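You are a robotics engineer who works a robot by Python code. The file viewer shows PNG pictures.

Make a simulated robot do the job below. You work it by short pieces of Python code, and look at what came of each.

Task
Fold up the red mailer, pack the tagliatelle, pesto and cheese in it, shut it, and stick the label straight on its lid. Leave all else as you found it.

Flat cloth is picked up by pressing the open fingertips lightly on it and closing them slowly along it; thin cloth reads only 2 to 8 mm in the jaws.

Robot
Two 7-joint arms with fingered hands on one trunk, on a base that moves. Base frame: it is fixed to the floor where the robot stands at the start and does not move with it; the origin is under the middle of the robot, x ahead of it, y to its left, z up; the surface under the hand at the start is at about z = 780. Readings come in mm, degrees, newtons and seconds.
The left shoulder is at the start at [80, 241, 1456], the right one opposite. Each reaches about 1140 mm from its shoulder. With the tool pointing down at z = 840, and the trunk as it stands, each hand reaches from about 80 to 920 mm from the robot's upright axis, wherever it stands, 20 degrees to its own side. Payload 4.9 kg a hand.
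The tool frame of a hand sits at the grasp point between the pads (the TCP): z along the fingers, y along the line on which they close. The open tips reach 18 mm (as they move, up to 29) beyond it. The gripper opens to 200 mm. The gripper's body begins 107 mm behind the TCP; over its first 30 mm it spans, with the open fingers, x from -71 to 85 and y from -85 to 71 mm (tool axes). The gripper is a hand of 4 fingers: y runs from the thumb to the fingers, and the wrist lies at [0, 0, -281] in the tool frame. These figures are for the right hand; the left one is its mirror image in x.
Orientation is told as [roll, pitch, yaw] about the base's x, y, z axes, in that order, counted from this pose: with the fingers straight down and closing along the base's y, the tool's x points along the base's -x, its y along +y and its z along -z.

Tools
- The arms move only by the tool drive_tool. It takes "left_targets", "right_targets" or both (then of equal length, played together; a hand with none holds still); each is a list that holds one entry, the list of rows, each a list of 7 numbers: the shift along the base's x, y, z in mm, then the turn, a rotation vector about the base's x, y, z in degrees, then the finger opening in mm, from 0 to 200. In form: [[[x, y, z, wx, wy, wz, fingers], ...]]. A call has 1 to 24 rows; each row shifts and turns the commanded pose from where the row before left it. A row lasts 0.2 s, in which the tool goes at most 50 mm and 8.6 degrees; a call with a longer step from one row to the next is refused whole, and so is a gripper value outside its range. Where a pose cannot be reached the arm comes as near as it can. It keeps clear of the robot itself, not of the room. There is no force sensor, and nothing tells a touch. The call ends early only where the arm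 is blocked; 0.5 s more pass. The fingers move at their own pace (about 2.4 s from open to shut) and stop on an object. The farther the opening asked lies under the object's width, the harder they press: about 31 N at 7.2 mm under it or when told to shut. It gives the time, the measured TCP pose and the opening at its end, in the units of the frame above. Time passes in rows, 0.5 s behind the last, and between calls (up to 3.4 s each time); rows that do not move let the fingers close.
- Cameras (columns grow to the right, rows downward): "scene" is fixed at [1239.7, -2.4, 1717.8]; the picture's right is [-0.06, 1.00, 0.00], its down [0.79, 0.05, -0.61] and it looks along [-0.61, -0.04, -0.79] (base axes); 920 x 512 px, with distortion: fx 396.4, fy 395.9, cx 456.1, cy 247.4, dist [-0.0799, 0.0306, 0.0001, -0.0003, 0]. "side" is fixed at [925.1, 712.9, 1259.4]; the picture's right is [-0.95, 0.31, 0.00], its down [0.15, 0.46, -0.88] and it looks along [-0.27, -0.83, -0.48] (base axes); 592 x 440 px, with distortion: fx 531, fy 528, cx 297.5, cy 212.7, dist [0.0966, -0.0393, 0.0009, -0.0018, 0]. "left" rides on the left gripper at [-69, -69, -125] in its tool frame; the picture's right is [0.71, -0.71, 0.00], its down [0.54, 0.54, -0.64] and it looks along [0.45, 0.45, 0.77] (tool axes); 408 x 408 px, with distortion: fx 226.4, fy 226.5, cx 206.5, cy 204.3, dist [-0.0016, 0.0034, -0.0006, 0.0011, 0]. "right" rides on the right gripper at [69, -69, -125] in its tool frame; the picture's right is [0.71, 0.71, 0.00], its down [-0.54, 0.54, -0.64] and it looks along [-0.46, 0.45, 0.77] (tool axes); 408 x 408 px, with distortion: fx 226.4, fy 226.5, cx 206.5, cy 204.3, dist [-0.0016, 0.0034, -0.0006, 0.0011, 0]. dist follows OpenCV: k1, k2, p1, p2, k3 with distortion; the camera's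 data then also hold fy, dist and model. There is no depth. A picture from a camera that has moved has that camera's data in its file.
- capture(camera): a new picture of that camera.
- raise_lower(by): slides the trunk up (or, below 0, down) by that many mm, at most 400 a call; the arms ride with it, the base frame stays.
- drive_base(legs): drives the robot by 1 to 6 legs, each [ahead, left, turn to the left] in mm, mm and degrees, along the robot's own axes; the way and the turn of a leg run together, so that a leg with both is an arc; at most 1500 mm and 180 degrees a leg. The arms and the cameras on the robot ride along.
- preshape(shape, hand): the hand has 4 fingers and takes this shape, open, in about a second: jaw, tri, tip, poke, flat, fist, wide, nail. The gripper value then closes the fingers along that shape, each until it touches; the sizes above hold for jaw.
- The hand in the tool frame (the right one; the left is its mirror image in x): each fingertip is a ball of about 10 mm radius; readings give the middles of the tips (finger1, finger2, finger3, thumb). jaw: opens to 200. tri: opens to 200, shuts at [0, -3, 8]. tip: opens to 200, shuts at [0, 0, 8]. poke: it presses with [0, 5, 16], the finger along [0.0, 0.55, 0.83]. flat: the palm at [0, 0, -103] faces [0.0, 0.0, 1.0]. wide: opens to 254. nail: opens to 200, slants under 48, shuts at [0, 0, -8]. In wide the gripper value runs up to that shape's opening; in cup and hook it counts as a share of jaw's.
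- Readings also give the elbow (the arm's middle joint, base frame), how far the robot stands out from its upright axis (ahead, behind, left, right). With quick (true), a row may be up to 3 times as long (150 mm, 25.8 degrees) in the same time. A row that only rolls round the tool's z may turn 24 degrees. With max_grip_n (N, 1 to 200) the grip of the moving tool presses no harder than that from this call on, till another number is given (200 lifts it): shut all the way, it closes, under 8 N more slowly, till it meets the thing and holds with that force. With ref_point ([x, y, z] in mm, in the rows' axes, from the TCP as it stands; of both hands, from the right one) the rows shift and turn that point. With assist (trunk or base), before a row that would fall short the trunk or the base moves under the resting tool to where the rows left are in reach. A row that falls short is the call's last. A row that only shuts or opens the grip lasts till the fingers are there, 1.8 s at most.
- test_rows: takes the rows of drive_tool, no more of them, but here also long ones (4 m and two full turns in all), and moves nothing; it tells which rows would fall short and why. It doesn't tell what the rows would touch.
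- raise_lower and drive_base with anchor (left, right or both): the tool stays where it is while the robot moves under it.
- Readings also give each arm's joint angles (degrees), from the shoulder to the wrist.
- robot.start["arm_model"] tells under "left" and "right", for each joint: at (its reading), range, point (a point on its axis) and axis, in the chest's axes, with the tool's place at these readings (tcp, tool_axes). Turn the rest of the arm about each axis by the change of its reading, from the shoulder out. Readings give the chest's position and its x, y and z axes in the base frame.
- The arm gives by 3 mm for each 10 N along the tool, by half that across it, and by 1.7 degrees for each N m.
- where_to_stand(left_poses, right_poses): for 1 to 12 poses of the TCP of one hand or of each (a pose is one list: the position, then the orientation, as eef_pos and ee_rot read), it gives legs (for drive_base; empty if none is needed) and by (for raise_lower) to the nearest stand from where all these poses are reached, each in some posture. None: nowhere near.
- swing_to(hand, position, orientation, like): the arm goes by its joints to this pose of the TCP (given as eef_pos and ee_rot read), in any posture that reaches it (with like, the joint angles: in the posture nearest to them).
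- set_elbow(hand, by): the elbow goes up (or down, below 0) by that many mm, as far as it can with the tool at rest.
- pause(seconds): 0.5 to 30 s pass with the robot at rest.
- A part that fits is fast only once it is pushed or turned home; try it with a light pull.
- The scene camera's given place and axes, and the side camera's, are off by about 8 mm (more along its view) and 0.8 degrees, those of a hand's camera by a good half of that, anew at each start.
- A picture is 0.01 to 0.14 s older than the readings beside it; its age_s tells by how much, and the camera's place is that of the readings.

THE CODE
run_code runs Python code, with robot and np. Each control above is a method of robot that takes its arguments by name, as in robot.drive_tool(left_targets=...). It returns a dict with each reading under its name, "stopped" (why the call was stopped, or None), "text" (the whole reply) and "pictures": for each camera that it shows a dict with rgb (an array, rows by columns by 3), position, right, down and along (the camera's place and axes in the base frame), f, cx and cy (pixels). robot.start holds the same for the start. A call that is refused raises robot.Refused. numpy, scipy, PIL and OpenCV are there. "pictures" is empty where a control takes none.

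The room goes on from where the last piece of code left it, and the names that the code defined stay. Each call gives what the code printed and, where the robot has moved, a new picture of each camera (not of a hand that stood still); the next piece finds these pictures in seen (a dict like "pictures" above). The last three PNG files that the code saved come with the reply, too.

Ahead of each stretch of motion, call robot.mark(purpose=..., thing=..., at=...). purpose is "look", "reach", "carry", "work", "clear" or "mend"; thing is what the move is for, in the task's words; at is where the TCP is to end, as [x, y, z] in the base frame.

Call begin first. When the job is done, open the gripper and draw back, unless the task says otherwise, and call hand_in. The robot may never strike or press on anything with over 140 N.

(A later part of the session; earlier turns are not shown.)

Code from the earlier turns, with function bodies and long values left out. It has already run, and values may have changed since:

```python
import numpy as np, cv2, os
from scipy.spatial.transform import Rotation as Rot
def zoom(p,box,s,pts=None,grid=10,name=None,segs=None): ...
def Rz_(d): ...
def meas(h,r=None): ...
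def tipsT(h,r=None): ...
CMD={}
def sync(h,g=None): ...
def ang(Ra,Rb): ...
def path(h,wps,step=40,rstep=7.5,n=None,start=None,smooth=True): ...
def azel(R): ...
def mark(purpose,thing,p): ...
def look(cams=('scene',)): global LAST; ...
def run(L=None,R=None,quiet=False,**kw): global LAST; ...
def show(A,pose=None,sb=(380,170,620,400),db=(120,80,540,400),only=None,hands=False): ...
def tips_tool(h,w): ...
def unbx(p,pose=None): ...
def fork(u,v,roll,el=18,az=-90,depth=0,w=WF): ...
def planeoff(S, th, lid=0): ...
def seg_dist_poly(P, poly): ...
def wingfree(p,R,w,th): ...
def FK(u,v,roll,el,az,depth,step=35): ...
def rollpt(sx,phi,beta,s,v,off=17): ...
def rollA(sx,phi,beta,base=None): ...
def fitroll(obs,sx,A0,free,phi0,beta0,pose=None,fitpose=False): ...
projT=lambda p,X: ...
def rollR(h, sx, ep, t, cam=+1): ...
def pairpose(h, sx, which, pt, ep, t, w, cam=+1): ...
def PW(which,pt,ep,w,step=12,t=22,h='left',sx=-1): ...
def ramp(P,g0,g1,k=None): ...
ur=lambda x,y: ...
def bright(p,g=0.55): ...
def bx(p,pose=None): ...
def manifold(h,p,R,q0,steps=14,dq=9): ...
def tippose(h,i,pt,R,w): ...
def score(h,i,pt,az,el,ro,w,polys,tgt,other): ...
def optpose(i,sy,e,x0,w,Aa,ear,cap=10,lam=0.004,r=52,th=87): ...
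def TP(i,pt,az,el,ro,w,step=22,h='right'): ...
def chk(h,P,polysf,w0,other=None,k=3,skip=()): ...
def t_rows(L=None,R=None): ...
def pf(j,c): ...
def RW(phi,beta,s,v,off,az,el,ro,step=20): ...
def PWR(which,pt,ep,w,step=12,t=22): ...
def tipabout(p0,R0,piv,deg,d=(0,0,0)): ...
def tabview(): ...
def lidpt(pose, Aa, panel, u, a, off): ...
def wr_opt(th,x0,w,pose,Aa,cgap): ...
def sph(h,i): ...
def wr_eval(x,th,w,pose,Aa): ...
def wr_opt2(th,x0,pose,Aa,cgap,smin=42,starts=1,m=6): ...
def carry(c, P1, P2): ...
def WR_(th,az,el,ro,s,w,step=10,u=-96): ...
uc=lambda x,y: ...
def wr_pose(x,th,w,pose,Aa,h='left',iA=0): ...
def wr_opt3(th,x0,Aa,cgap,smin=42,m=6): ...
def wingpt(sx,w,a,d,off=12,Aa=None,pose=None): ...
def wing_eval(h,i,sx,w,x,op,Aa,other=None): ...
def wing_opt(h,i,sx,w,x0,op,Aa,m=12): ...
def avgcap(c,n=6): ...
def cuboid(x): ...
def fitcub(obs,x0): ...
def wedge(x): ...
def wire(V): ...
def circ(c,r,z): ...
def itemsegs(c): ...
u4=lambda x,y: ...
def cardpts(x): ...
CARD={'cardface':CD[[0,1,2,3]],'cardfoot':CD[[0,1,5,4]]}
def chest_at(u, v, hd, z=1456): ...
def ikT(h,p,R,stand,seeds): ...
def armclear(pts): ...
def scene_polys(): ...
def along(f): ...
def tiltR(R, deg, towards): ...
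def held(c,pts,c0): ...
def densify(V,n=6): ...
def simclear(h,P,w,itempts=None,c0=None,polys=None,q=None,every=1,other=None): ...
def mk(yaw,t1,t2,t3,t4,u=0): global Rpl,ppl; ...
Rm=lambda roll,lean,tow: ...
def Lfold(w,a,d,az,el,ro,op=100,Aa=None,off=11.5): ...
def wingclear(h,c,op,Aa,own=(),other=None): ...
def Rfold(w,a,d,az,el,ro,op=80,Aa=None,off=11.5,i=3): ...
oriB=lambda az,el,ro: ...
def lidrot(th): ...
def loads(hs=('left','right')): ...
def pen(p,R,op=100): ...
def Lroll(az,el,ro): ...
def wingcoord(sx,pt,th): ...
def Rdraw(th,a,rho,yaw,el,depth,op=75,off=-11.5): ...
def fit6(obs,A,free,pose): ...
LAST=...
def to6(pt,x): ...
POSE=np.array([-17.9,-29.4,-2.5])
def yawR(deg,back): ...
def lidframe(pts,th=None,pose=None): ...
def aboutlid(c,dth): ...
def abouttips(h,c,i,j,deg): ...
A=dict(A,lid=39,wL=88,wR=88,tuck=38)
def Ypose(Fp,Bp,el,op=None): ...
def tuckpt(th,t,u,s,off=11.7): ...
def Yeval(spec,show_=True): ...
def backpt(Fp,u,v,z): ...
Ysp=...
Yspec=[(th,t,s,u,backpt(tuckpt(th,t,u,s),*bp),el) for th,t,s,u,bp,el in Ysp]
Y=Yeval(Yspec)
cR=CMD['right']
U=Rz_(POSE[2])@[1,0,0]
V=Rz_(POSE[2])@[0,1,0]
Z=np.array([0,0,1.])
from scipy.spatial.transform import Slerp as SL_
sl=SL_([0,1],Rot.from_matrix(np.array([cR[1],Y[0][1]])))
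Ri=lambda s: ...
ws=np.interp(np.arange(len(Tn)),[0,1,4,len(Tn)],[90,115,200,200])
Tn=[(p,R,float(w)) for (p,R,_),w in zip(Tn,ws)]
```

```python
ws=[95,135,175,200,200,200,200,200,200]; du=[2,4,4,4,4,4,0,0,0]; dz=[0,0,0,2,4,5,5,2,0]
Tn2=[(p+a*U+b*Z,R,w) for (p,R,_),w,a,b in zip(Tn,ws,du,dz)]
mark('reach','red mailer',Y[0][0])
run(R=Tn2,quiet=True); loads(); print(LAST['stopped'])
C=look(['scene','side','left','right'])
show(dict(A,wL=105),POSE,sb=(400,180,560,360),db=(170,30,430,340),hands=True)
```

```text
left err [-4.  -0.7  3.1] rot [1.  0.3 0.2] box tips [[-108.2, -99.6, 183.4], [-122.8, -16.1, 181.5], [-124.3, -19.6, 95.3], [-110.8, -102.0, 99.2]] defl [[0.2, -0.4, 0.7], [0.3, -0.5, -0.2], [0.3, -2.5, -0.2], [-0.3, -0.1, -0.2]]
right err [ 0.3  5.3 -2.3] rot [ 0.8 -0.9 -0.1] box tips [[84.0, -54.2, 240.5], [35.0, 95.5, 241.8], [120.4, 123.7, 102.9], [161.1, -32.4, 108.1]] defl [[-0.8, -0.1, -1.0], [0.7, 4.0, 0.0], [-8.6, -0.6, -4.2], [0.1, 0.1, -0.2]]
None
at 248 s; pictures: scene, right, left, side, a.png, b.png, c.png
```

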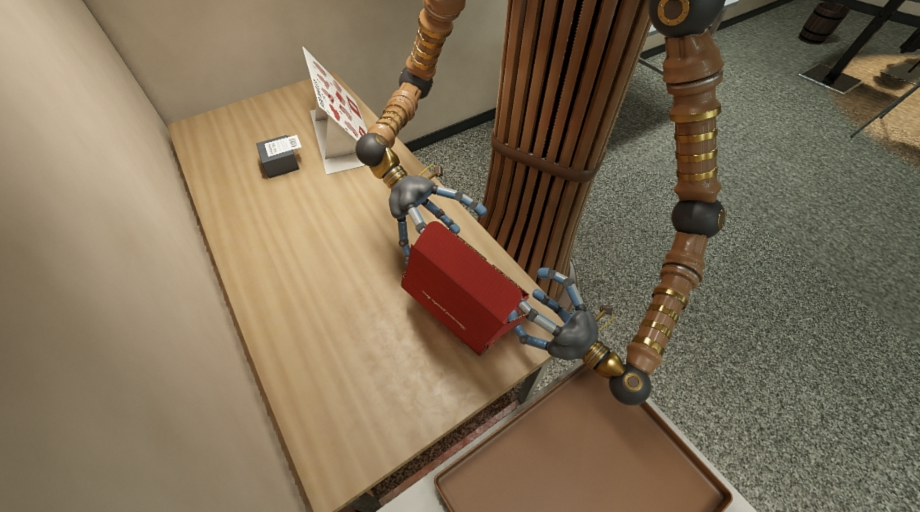

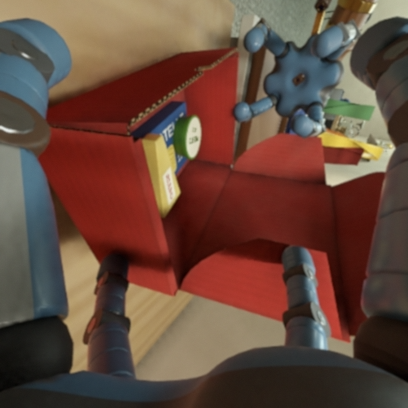

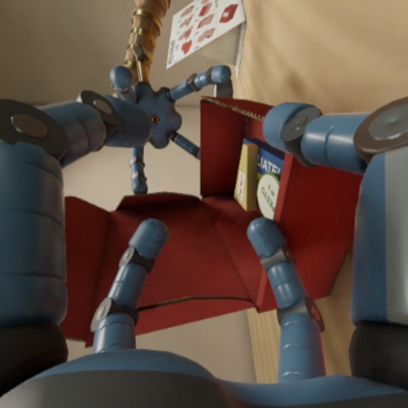

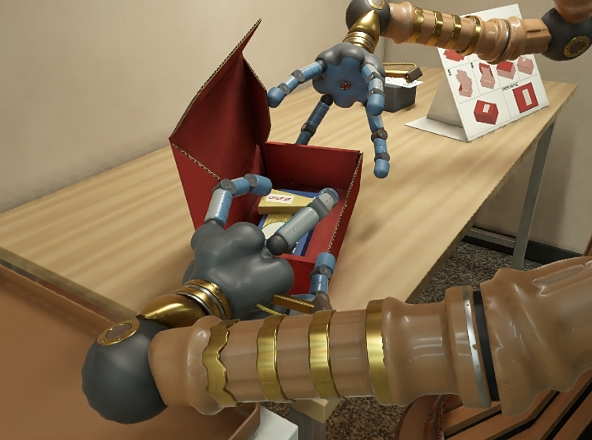

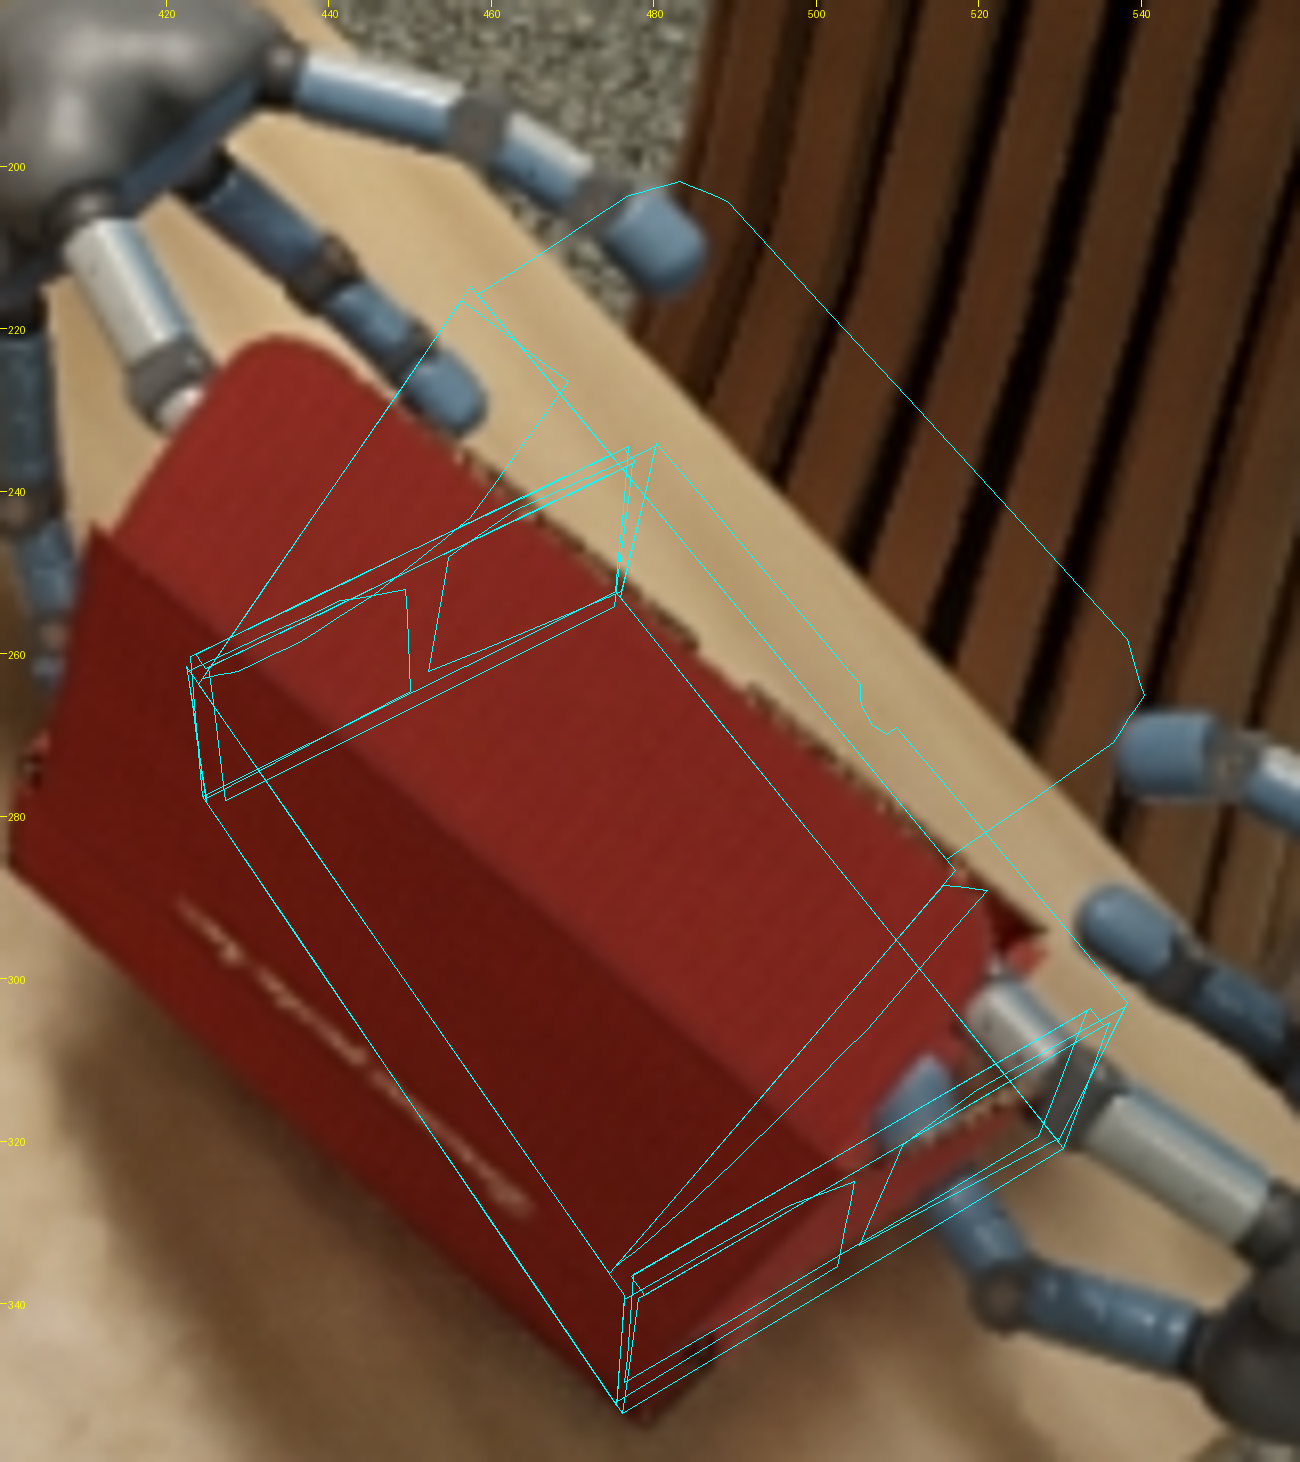

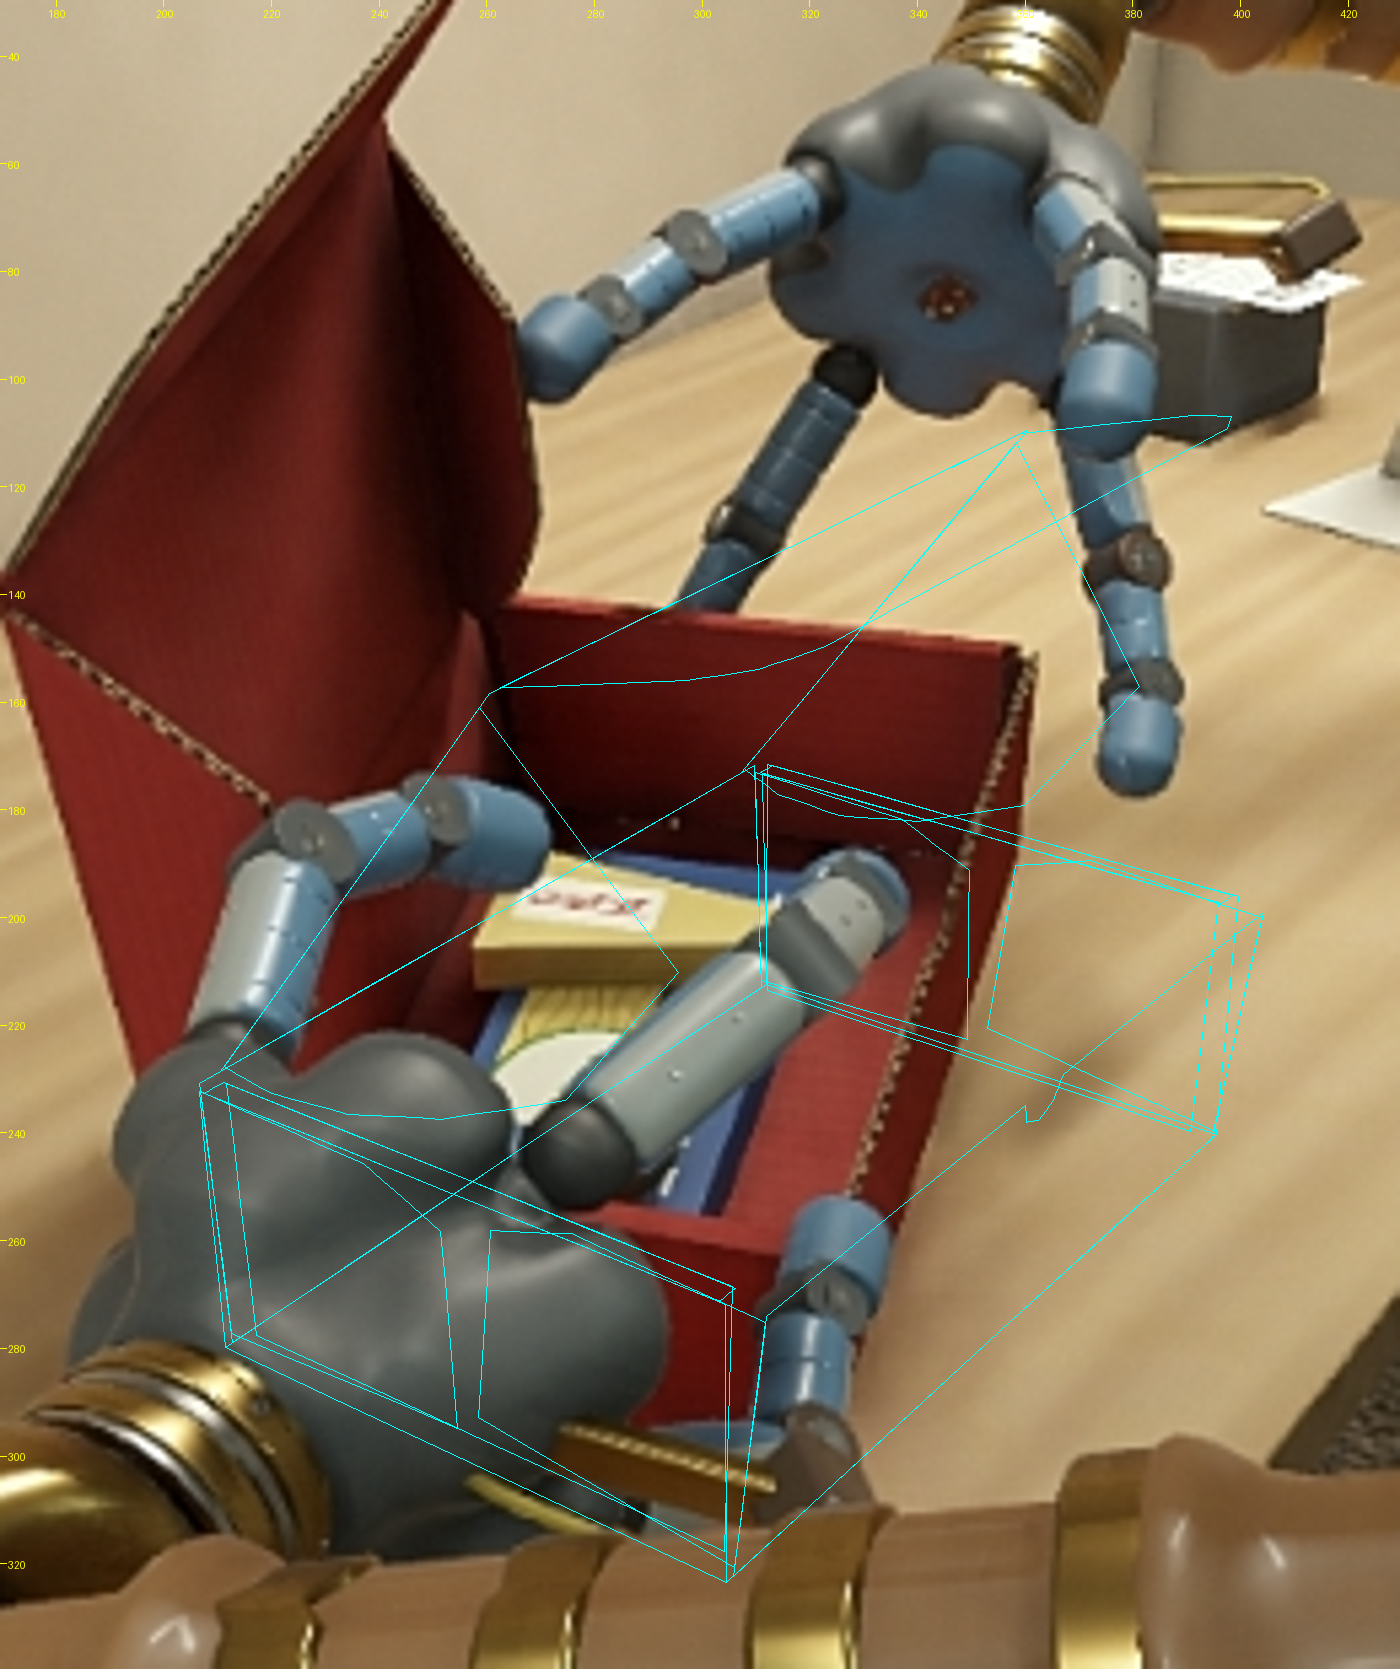

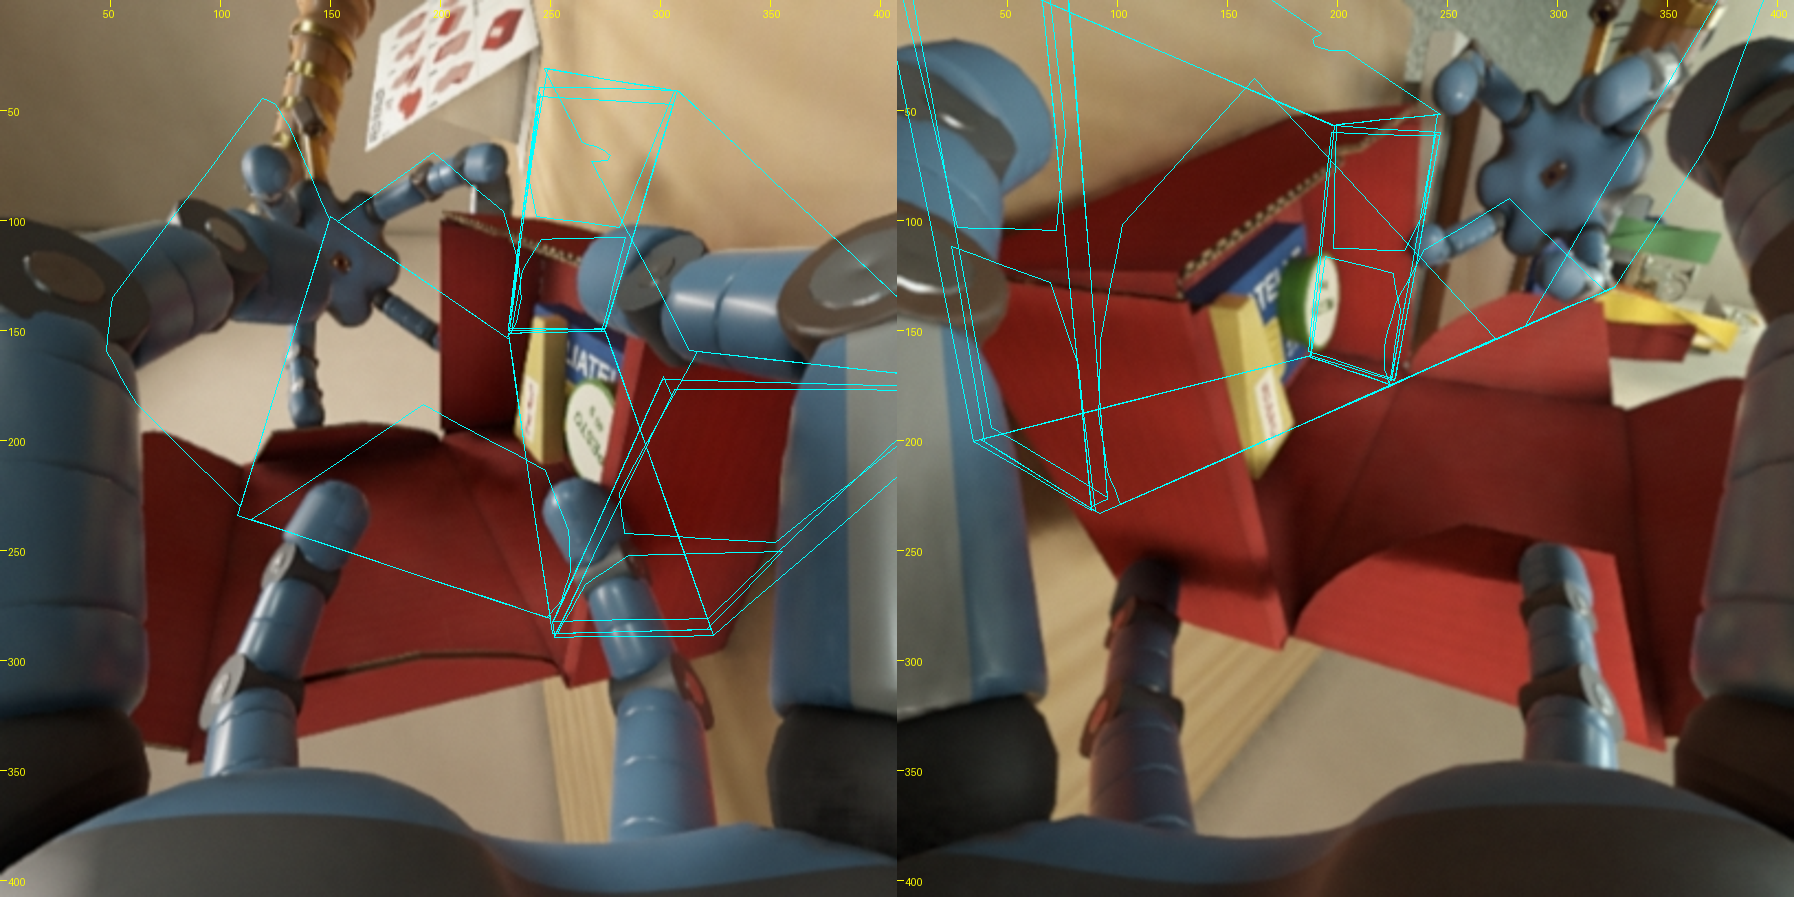

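```python
zoom(C['side'],(150,0,400,320),5,grid=20,name='b.png')
zoom(C['scene'],(385,200,555,370),8,grid=10,name='a.png')
obs=[('side','lid',(-121,337.5),np.array([168.5,139])),('side','lid',(121,337.5),np.array([241,51.5])),('side','wR',(196,305),np.array([265.5,90])),('side','F',(129,-169),np.array([362,151.5])),('side','wL',(-196,305),np.array([219.5,179])),
('scene','base',(-132,86),np.array([479,355])),('scene','lid',(121,337.5),np.array([411,244])),('scene','F',(-129,-169),np.array([528,294])),('scene','base',(132,86),np.array([400.3,286.5])),('scene','lid',(-121,337.5),np.array([503.5,323])),
('left','lid',(-121,337.5),np.array([86,346])),('left','lid',(121,337.5),np.array([110,212])),('left','F',(129,-169),np.array([201,97])),('left','lid',(121,170),np.array([201,199])),
('right','wR',(196,245),np.array([258,239])),('right','wR',(196,305),np.array([326,251.5])),('right','lid',(121,337.5),np.array([349,340.5])),('right','wL',(-196,245),np.array([277,133])),('right','wL',(-196,305),np.array([320,139])),('right','lid',(-121,337.5),np.array([332,185])),('right','base',(132,-86),np.array([44,123])),('right','F',(129,-169),np.array([130,130]))]
fit6(obs,dict(A,wR=95,wL=70,lid=10),['lid','wL','wR','F'],[-25,20,18])
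```

```text
{'lid': 2.3, 'wL': 69.7, 'wR': 134.3, 'F': 84.9} u,v,yaw,rx,ry,z [ -6.8  15.7  16.5  -0.6 -13.4  30.4] [  0.1  -1.6   0.3  -1.    0.5  -0.8  -0.8  -0.6  -0.2  -0.5  -0.7   1.1   1.5   0.1   0.5   1.    0.7   0.4   0.6   0.4   0.2   0.6   0.9  -1.8  -0.9  -0.1
   0.1   0.4   1.7  -2.5  -2.   -0.8  -1.3   0.9   3.4  -0.3  -0.   -2.2  -3.1   0.9 -26.2   5.5   0.6  -0.5]
at 248 s; pictures: b.png, a.png
```

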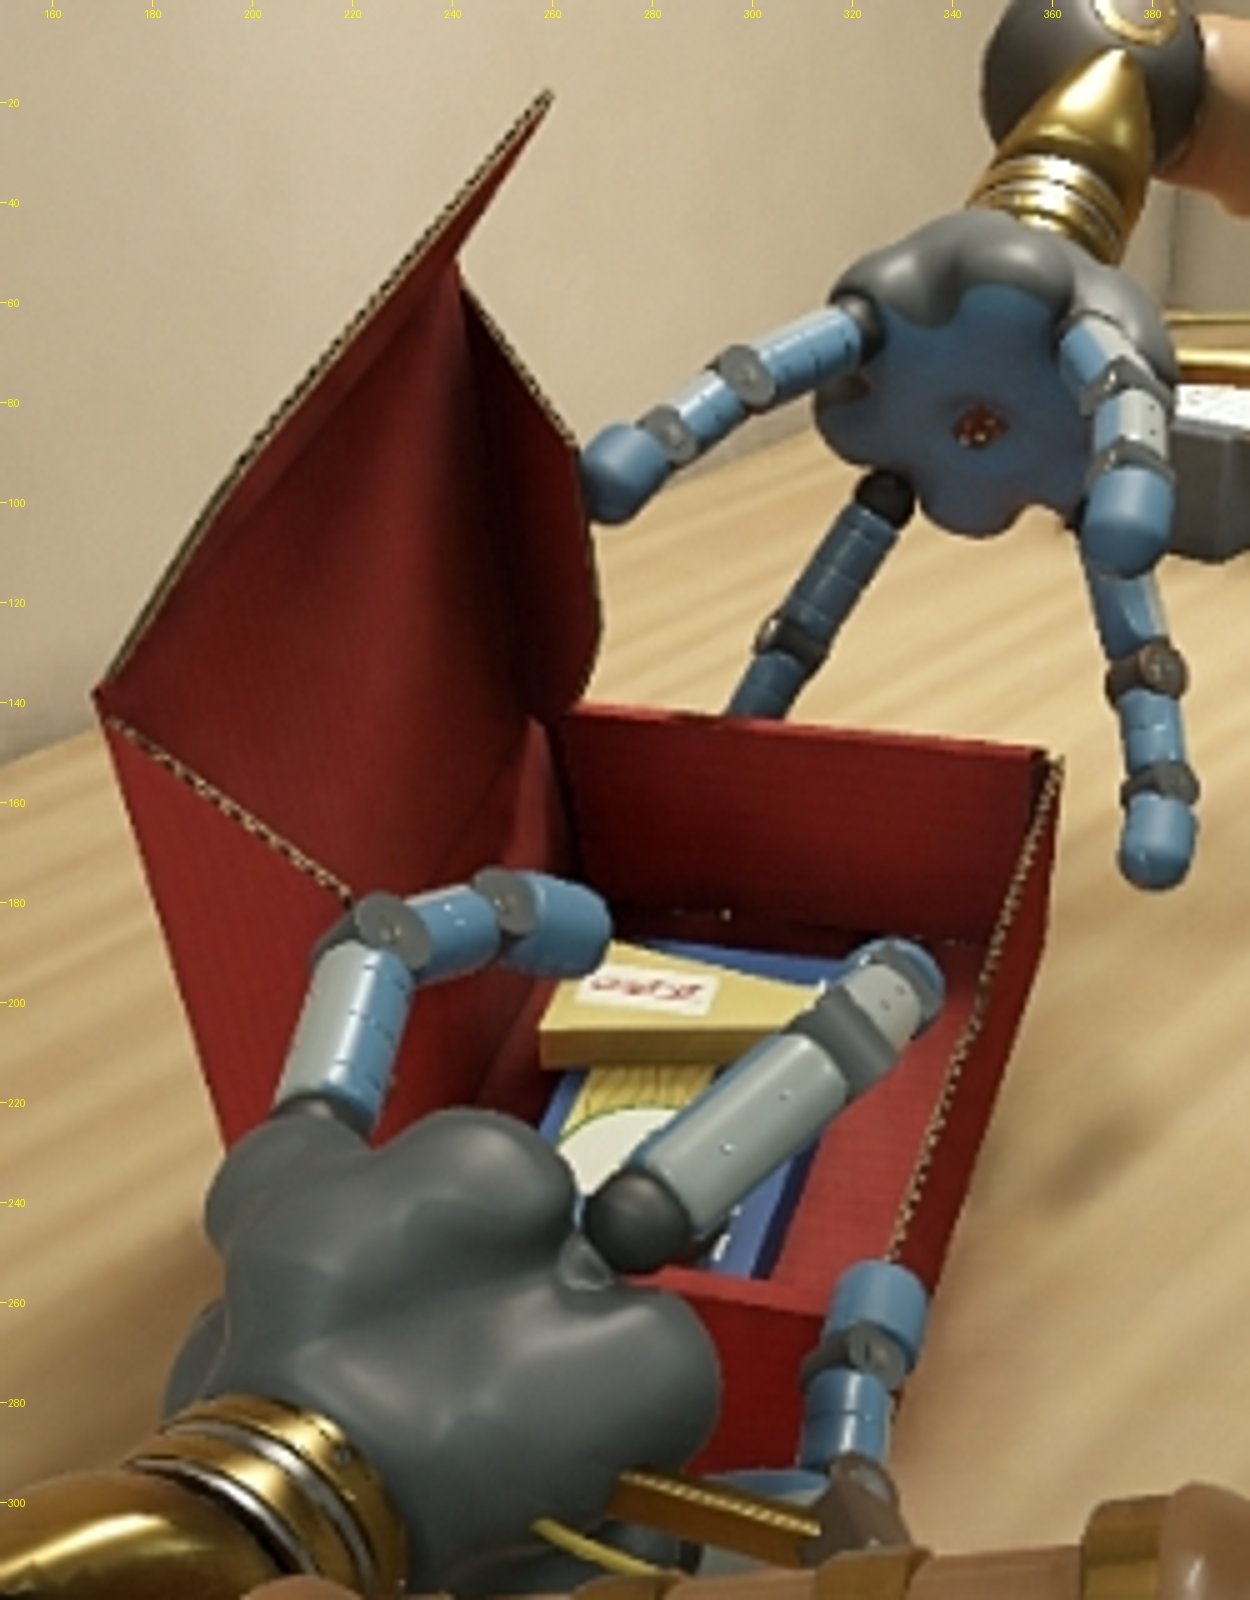

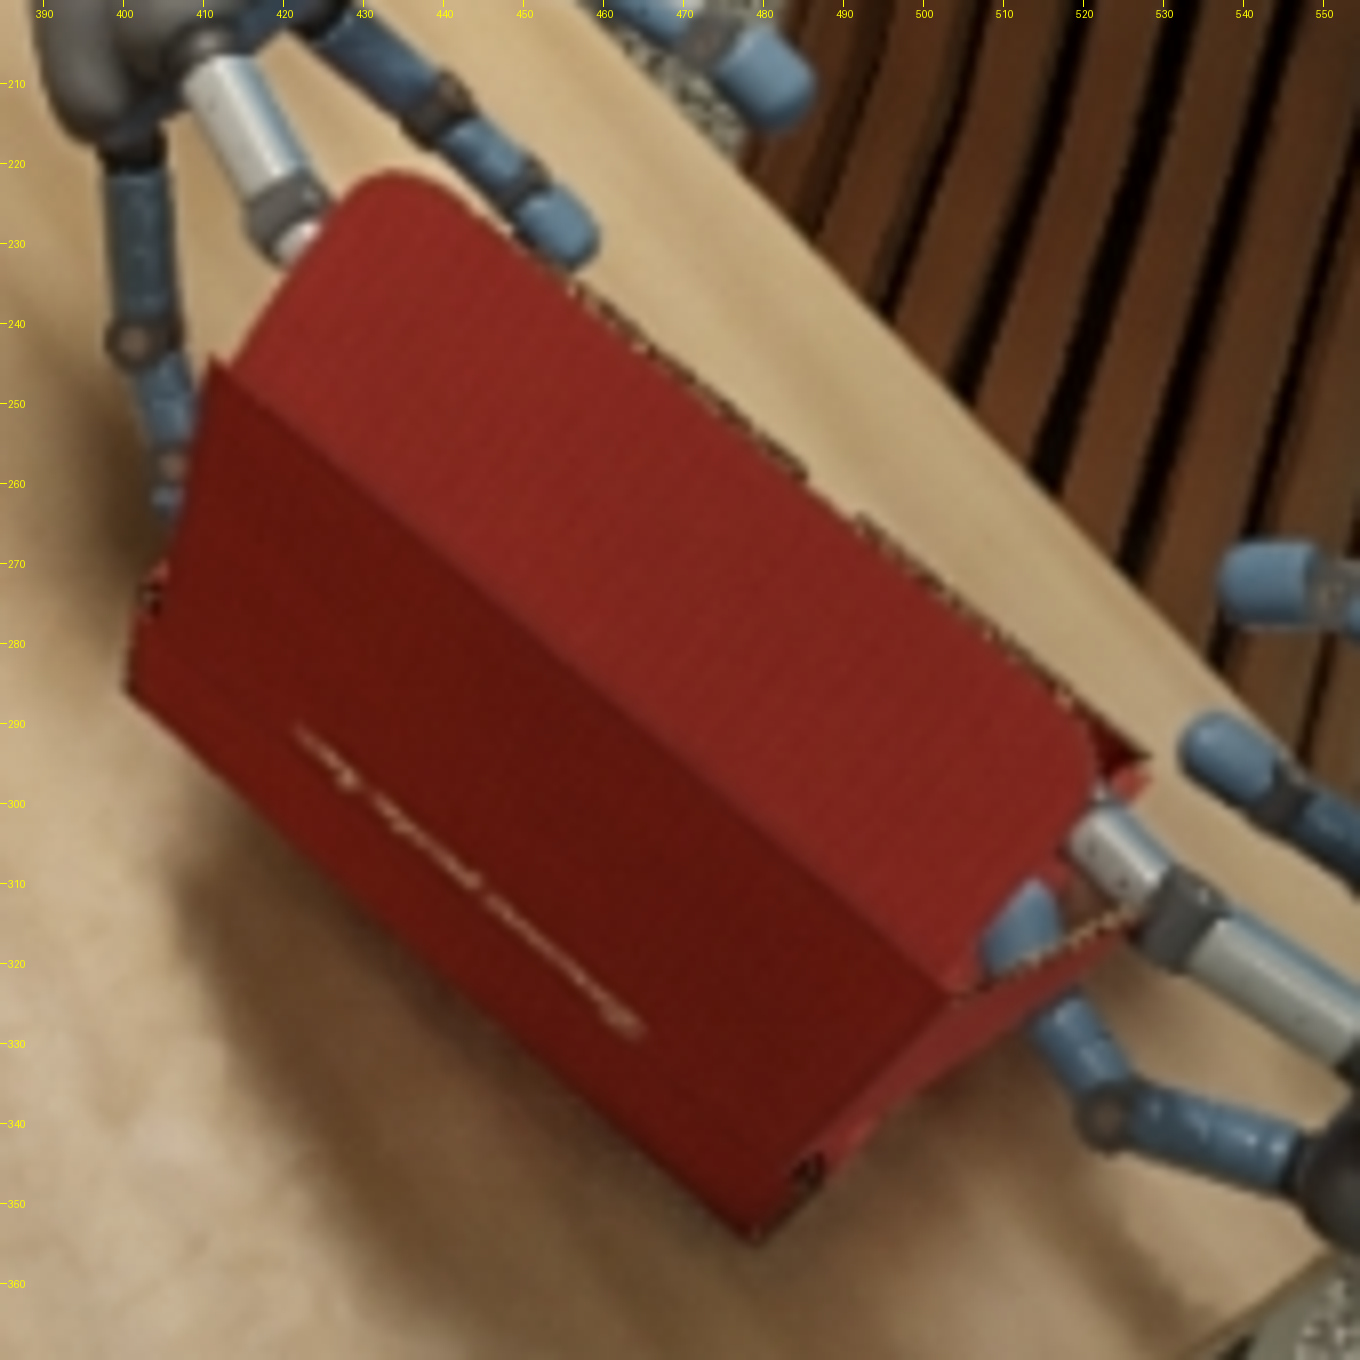

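```python
x6=[-6.8,15.7,16.5,-0.6,-13.4,30.4]
Rr=Rz_(x6[2])@Rot.from_rotvec(np.radians([x6[3],x6[4],0])).as_matrix(); t6=np.array([x6[0],x6[1],x6[5]])
for h in('left','right'): print(h,to6(tipsT(h),x6).round(1).tolist())
E0=Rr@[-132,-86,0]+t6; E1=Rr@[-132,86,0]+t6; print('edge',E0.round(1),E1.round(1))
axE=(E1-E0)/np.linalg.norm(E1-E0)
Qd=lambda s: Rot.from_rotvec(np.radians(13.4*s)*axE).as_matrix()
cen=E0+Qd(1)@(t6-E0); print('flat centre',cen.round(1))
Pflat=np.array([cen[0],cen[1],16.5])
POSE=Pflat; A=dict(A,lid=8,wL=70,wR=110,F=84.9)
U=Rz_(POSE[2])@[1,0,0]; V=Rz_(POSE[2])@[0,1,0]
for h in('left','right'): print(h,'followed',unbx((tipsT(h)-E0)@Qd(1).T+E0).round(1).tolist())
pL,RL,_=CMD['left']; bt=tipsT('left')[2]; dLb=E0+Qd(1)@(bt-E0)-bt; print(dLb.round(1), 'L translated',unbx(tipsT('left')+dLb).round(1).tolist())
print(wingclear('left',(meas('left')[0]+dLb,meas('left')[1]),100,A))
```

```text
left [[-118.5, -100.8, 184.4], [-105.8, -17.0, 180.3], [-128.3, -19.0, 97.1], [-141.2, -101.4, 103.2]]
right [[85.8, -120.8, 194.3], [88.7, 36.7, 196.6], [143.9, 37.1, 40.6], [132.9, -123.8, 46.9]]
edge [-105.5 -103.4    0.7] [-154.2   61.6   -1.1]
flat centre [-3.3 16.4 -0.2]
left followed [[-118.7, -98.8, 185.3], [-105.8, -15.0, 180.3], [-128.4, -17.8, 97.1], [-141.3, -100.1, 104.1]]
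right followed [[85.7, -118.8, 195.3], [88.7, 38.6, 196.0], [144.0, 37.3, 40.1], [132.8, -123.5, 48.0]]
[21.7  6.4  1.8] L translated [[-139.2, -98.8, 185.2], [-125.8, -15.0, 183.2], [-128.4, -17.8, 97.1], [-142.4, -100.2, 100.9]]
[('wL1', -5), ('L2', 0), ('bL2', 0), ('iL2', 3), ('F3', 11), ('L3', 12)]
at 248 s; pictures: none, as the robot has not moved
```

```python
cR=CMD['right']; cL=CMD['left']
PR=[];PL=[]
for s,o in((0.17,0),(0.4,0),(0.63,2),(0.83,4),(0.96,6),(1.02,10)):
    Q=Qd(s); PR.append((E0+Q@(cR[0]-E0)+o*U,Q@cR[1],200)); PL.append((cL[0]+(E0+Qd(min(s,1))@(bt-E0)-bt)*0.9,cL[1],100))
print([ (unbx(tips_tool('right',200)@c[1].T+c[0])[:,2].min().round()) for c in PR], wingclear('right',PR[-1],200,A), azel(PR[-1][1]))
simclear('right',PR,200,polys=CARD,every=2)
t_rows(L=PL,R=PR)
mark('mend','red mailer',PR[-1][0])
run(L=PL,R=PR,quiet=True); loads(); print(LAST['stopped'])
C=look(['scene','side','left','right'])
show(dict(A,wR=125,lid=4),POSE,sb=(380,180,560,370),db=(150,10,430,330),hands=True)
```

```text
[np.float64(97.0), np.float64(84.0), np.float64(70.0), np.float64(57.0), np.float64(49.0), np.float64(45.0)] [('wR1', -11), ('R2', 1), ('iR2', 8), ('F3', 29), ('bR2', 29), ('R3', 32)] [-105.3   16.7   46.6]
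0 [95, -5, 171] [('table', 87), ('cardface', 278)] item  arm (179, 'cardface') [-60, -30, 48, 121, 77, -69, -20] 0 [617, -242, 276]
2 [114, 0, 147] [('table', 59), ('cardface', 241)] item  arm (161, 'cardface') [-56, -31, 46, 114, 87, -67, -32] 0 [623, -255, 278]
4 [128, 4, 128] [('table', 39), ('cardface', 217)] item  arm (145, 'cardface') [-55, -31, 46, 109, 94, -68, -40] 0 [620, -262, 277]
5 [133, 6, 124] [('table', 35), ('cardface', 211)] item  arm (140, 'cardface') [-54, -31, 46, 107, 96, -69, -42] 0 [620, -263, 277]
6 rows: every row is in reach
left err [-5.4 -3.1  1.2] rot [0.7 0.7 0.5] box tips [[-142.9, -100.4, 183.2], [-129.9, -16.6, 180.9], [-131.9, -18.5, 96.7], [-146.8, -102.2, 99.0]] defl [[0.2, -0.4, 0.7], [0.3, -0.5, -0.2], [-0.1, -0.0, 0.7], [-0.3, -0.1, -0.2]]
right err [-1.3  2.1 -5.6] rot [ 0.3 -1.   0.1] box tips [[95.2, -121.1, 191.9], [99.1, 33.8, 189.4], [141.2, 23.4, 46.3], [140.4, -126.4, 44.2]] defl [[-0.8, -0.1, -1.0], [0.6, 0.4, -1.1], [9.0, 0.8, 2.2], [0.2, 0.3, 0.8]]
None
at 251 s; pictures: scene, right, left, side, a.png, b.png, c.png
```

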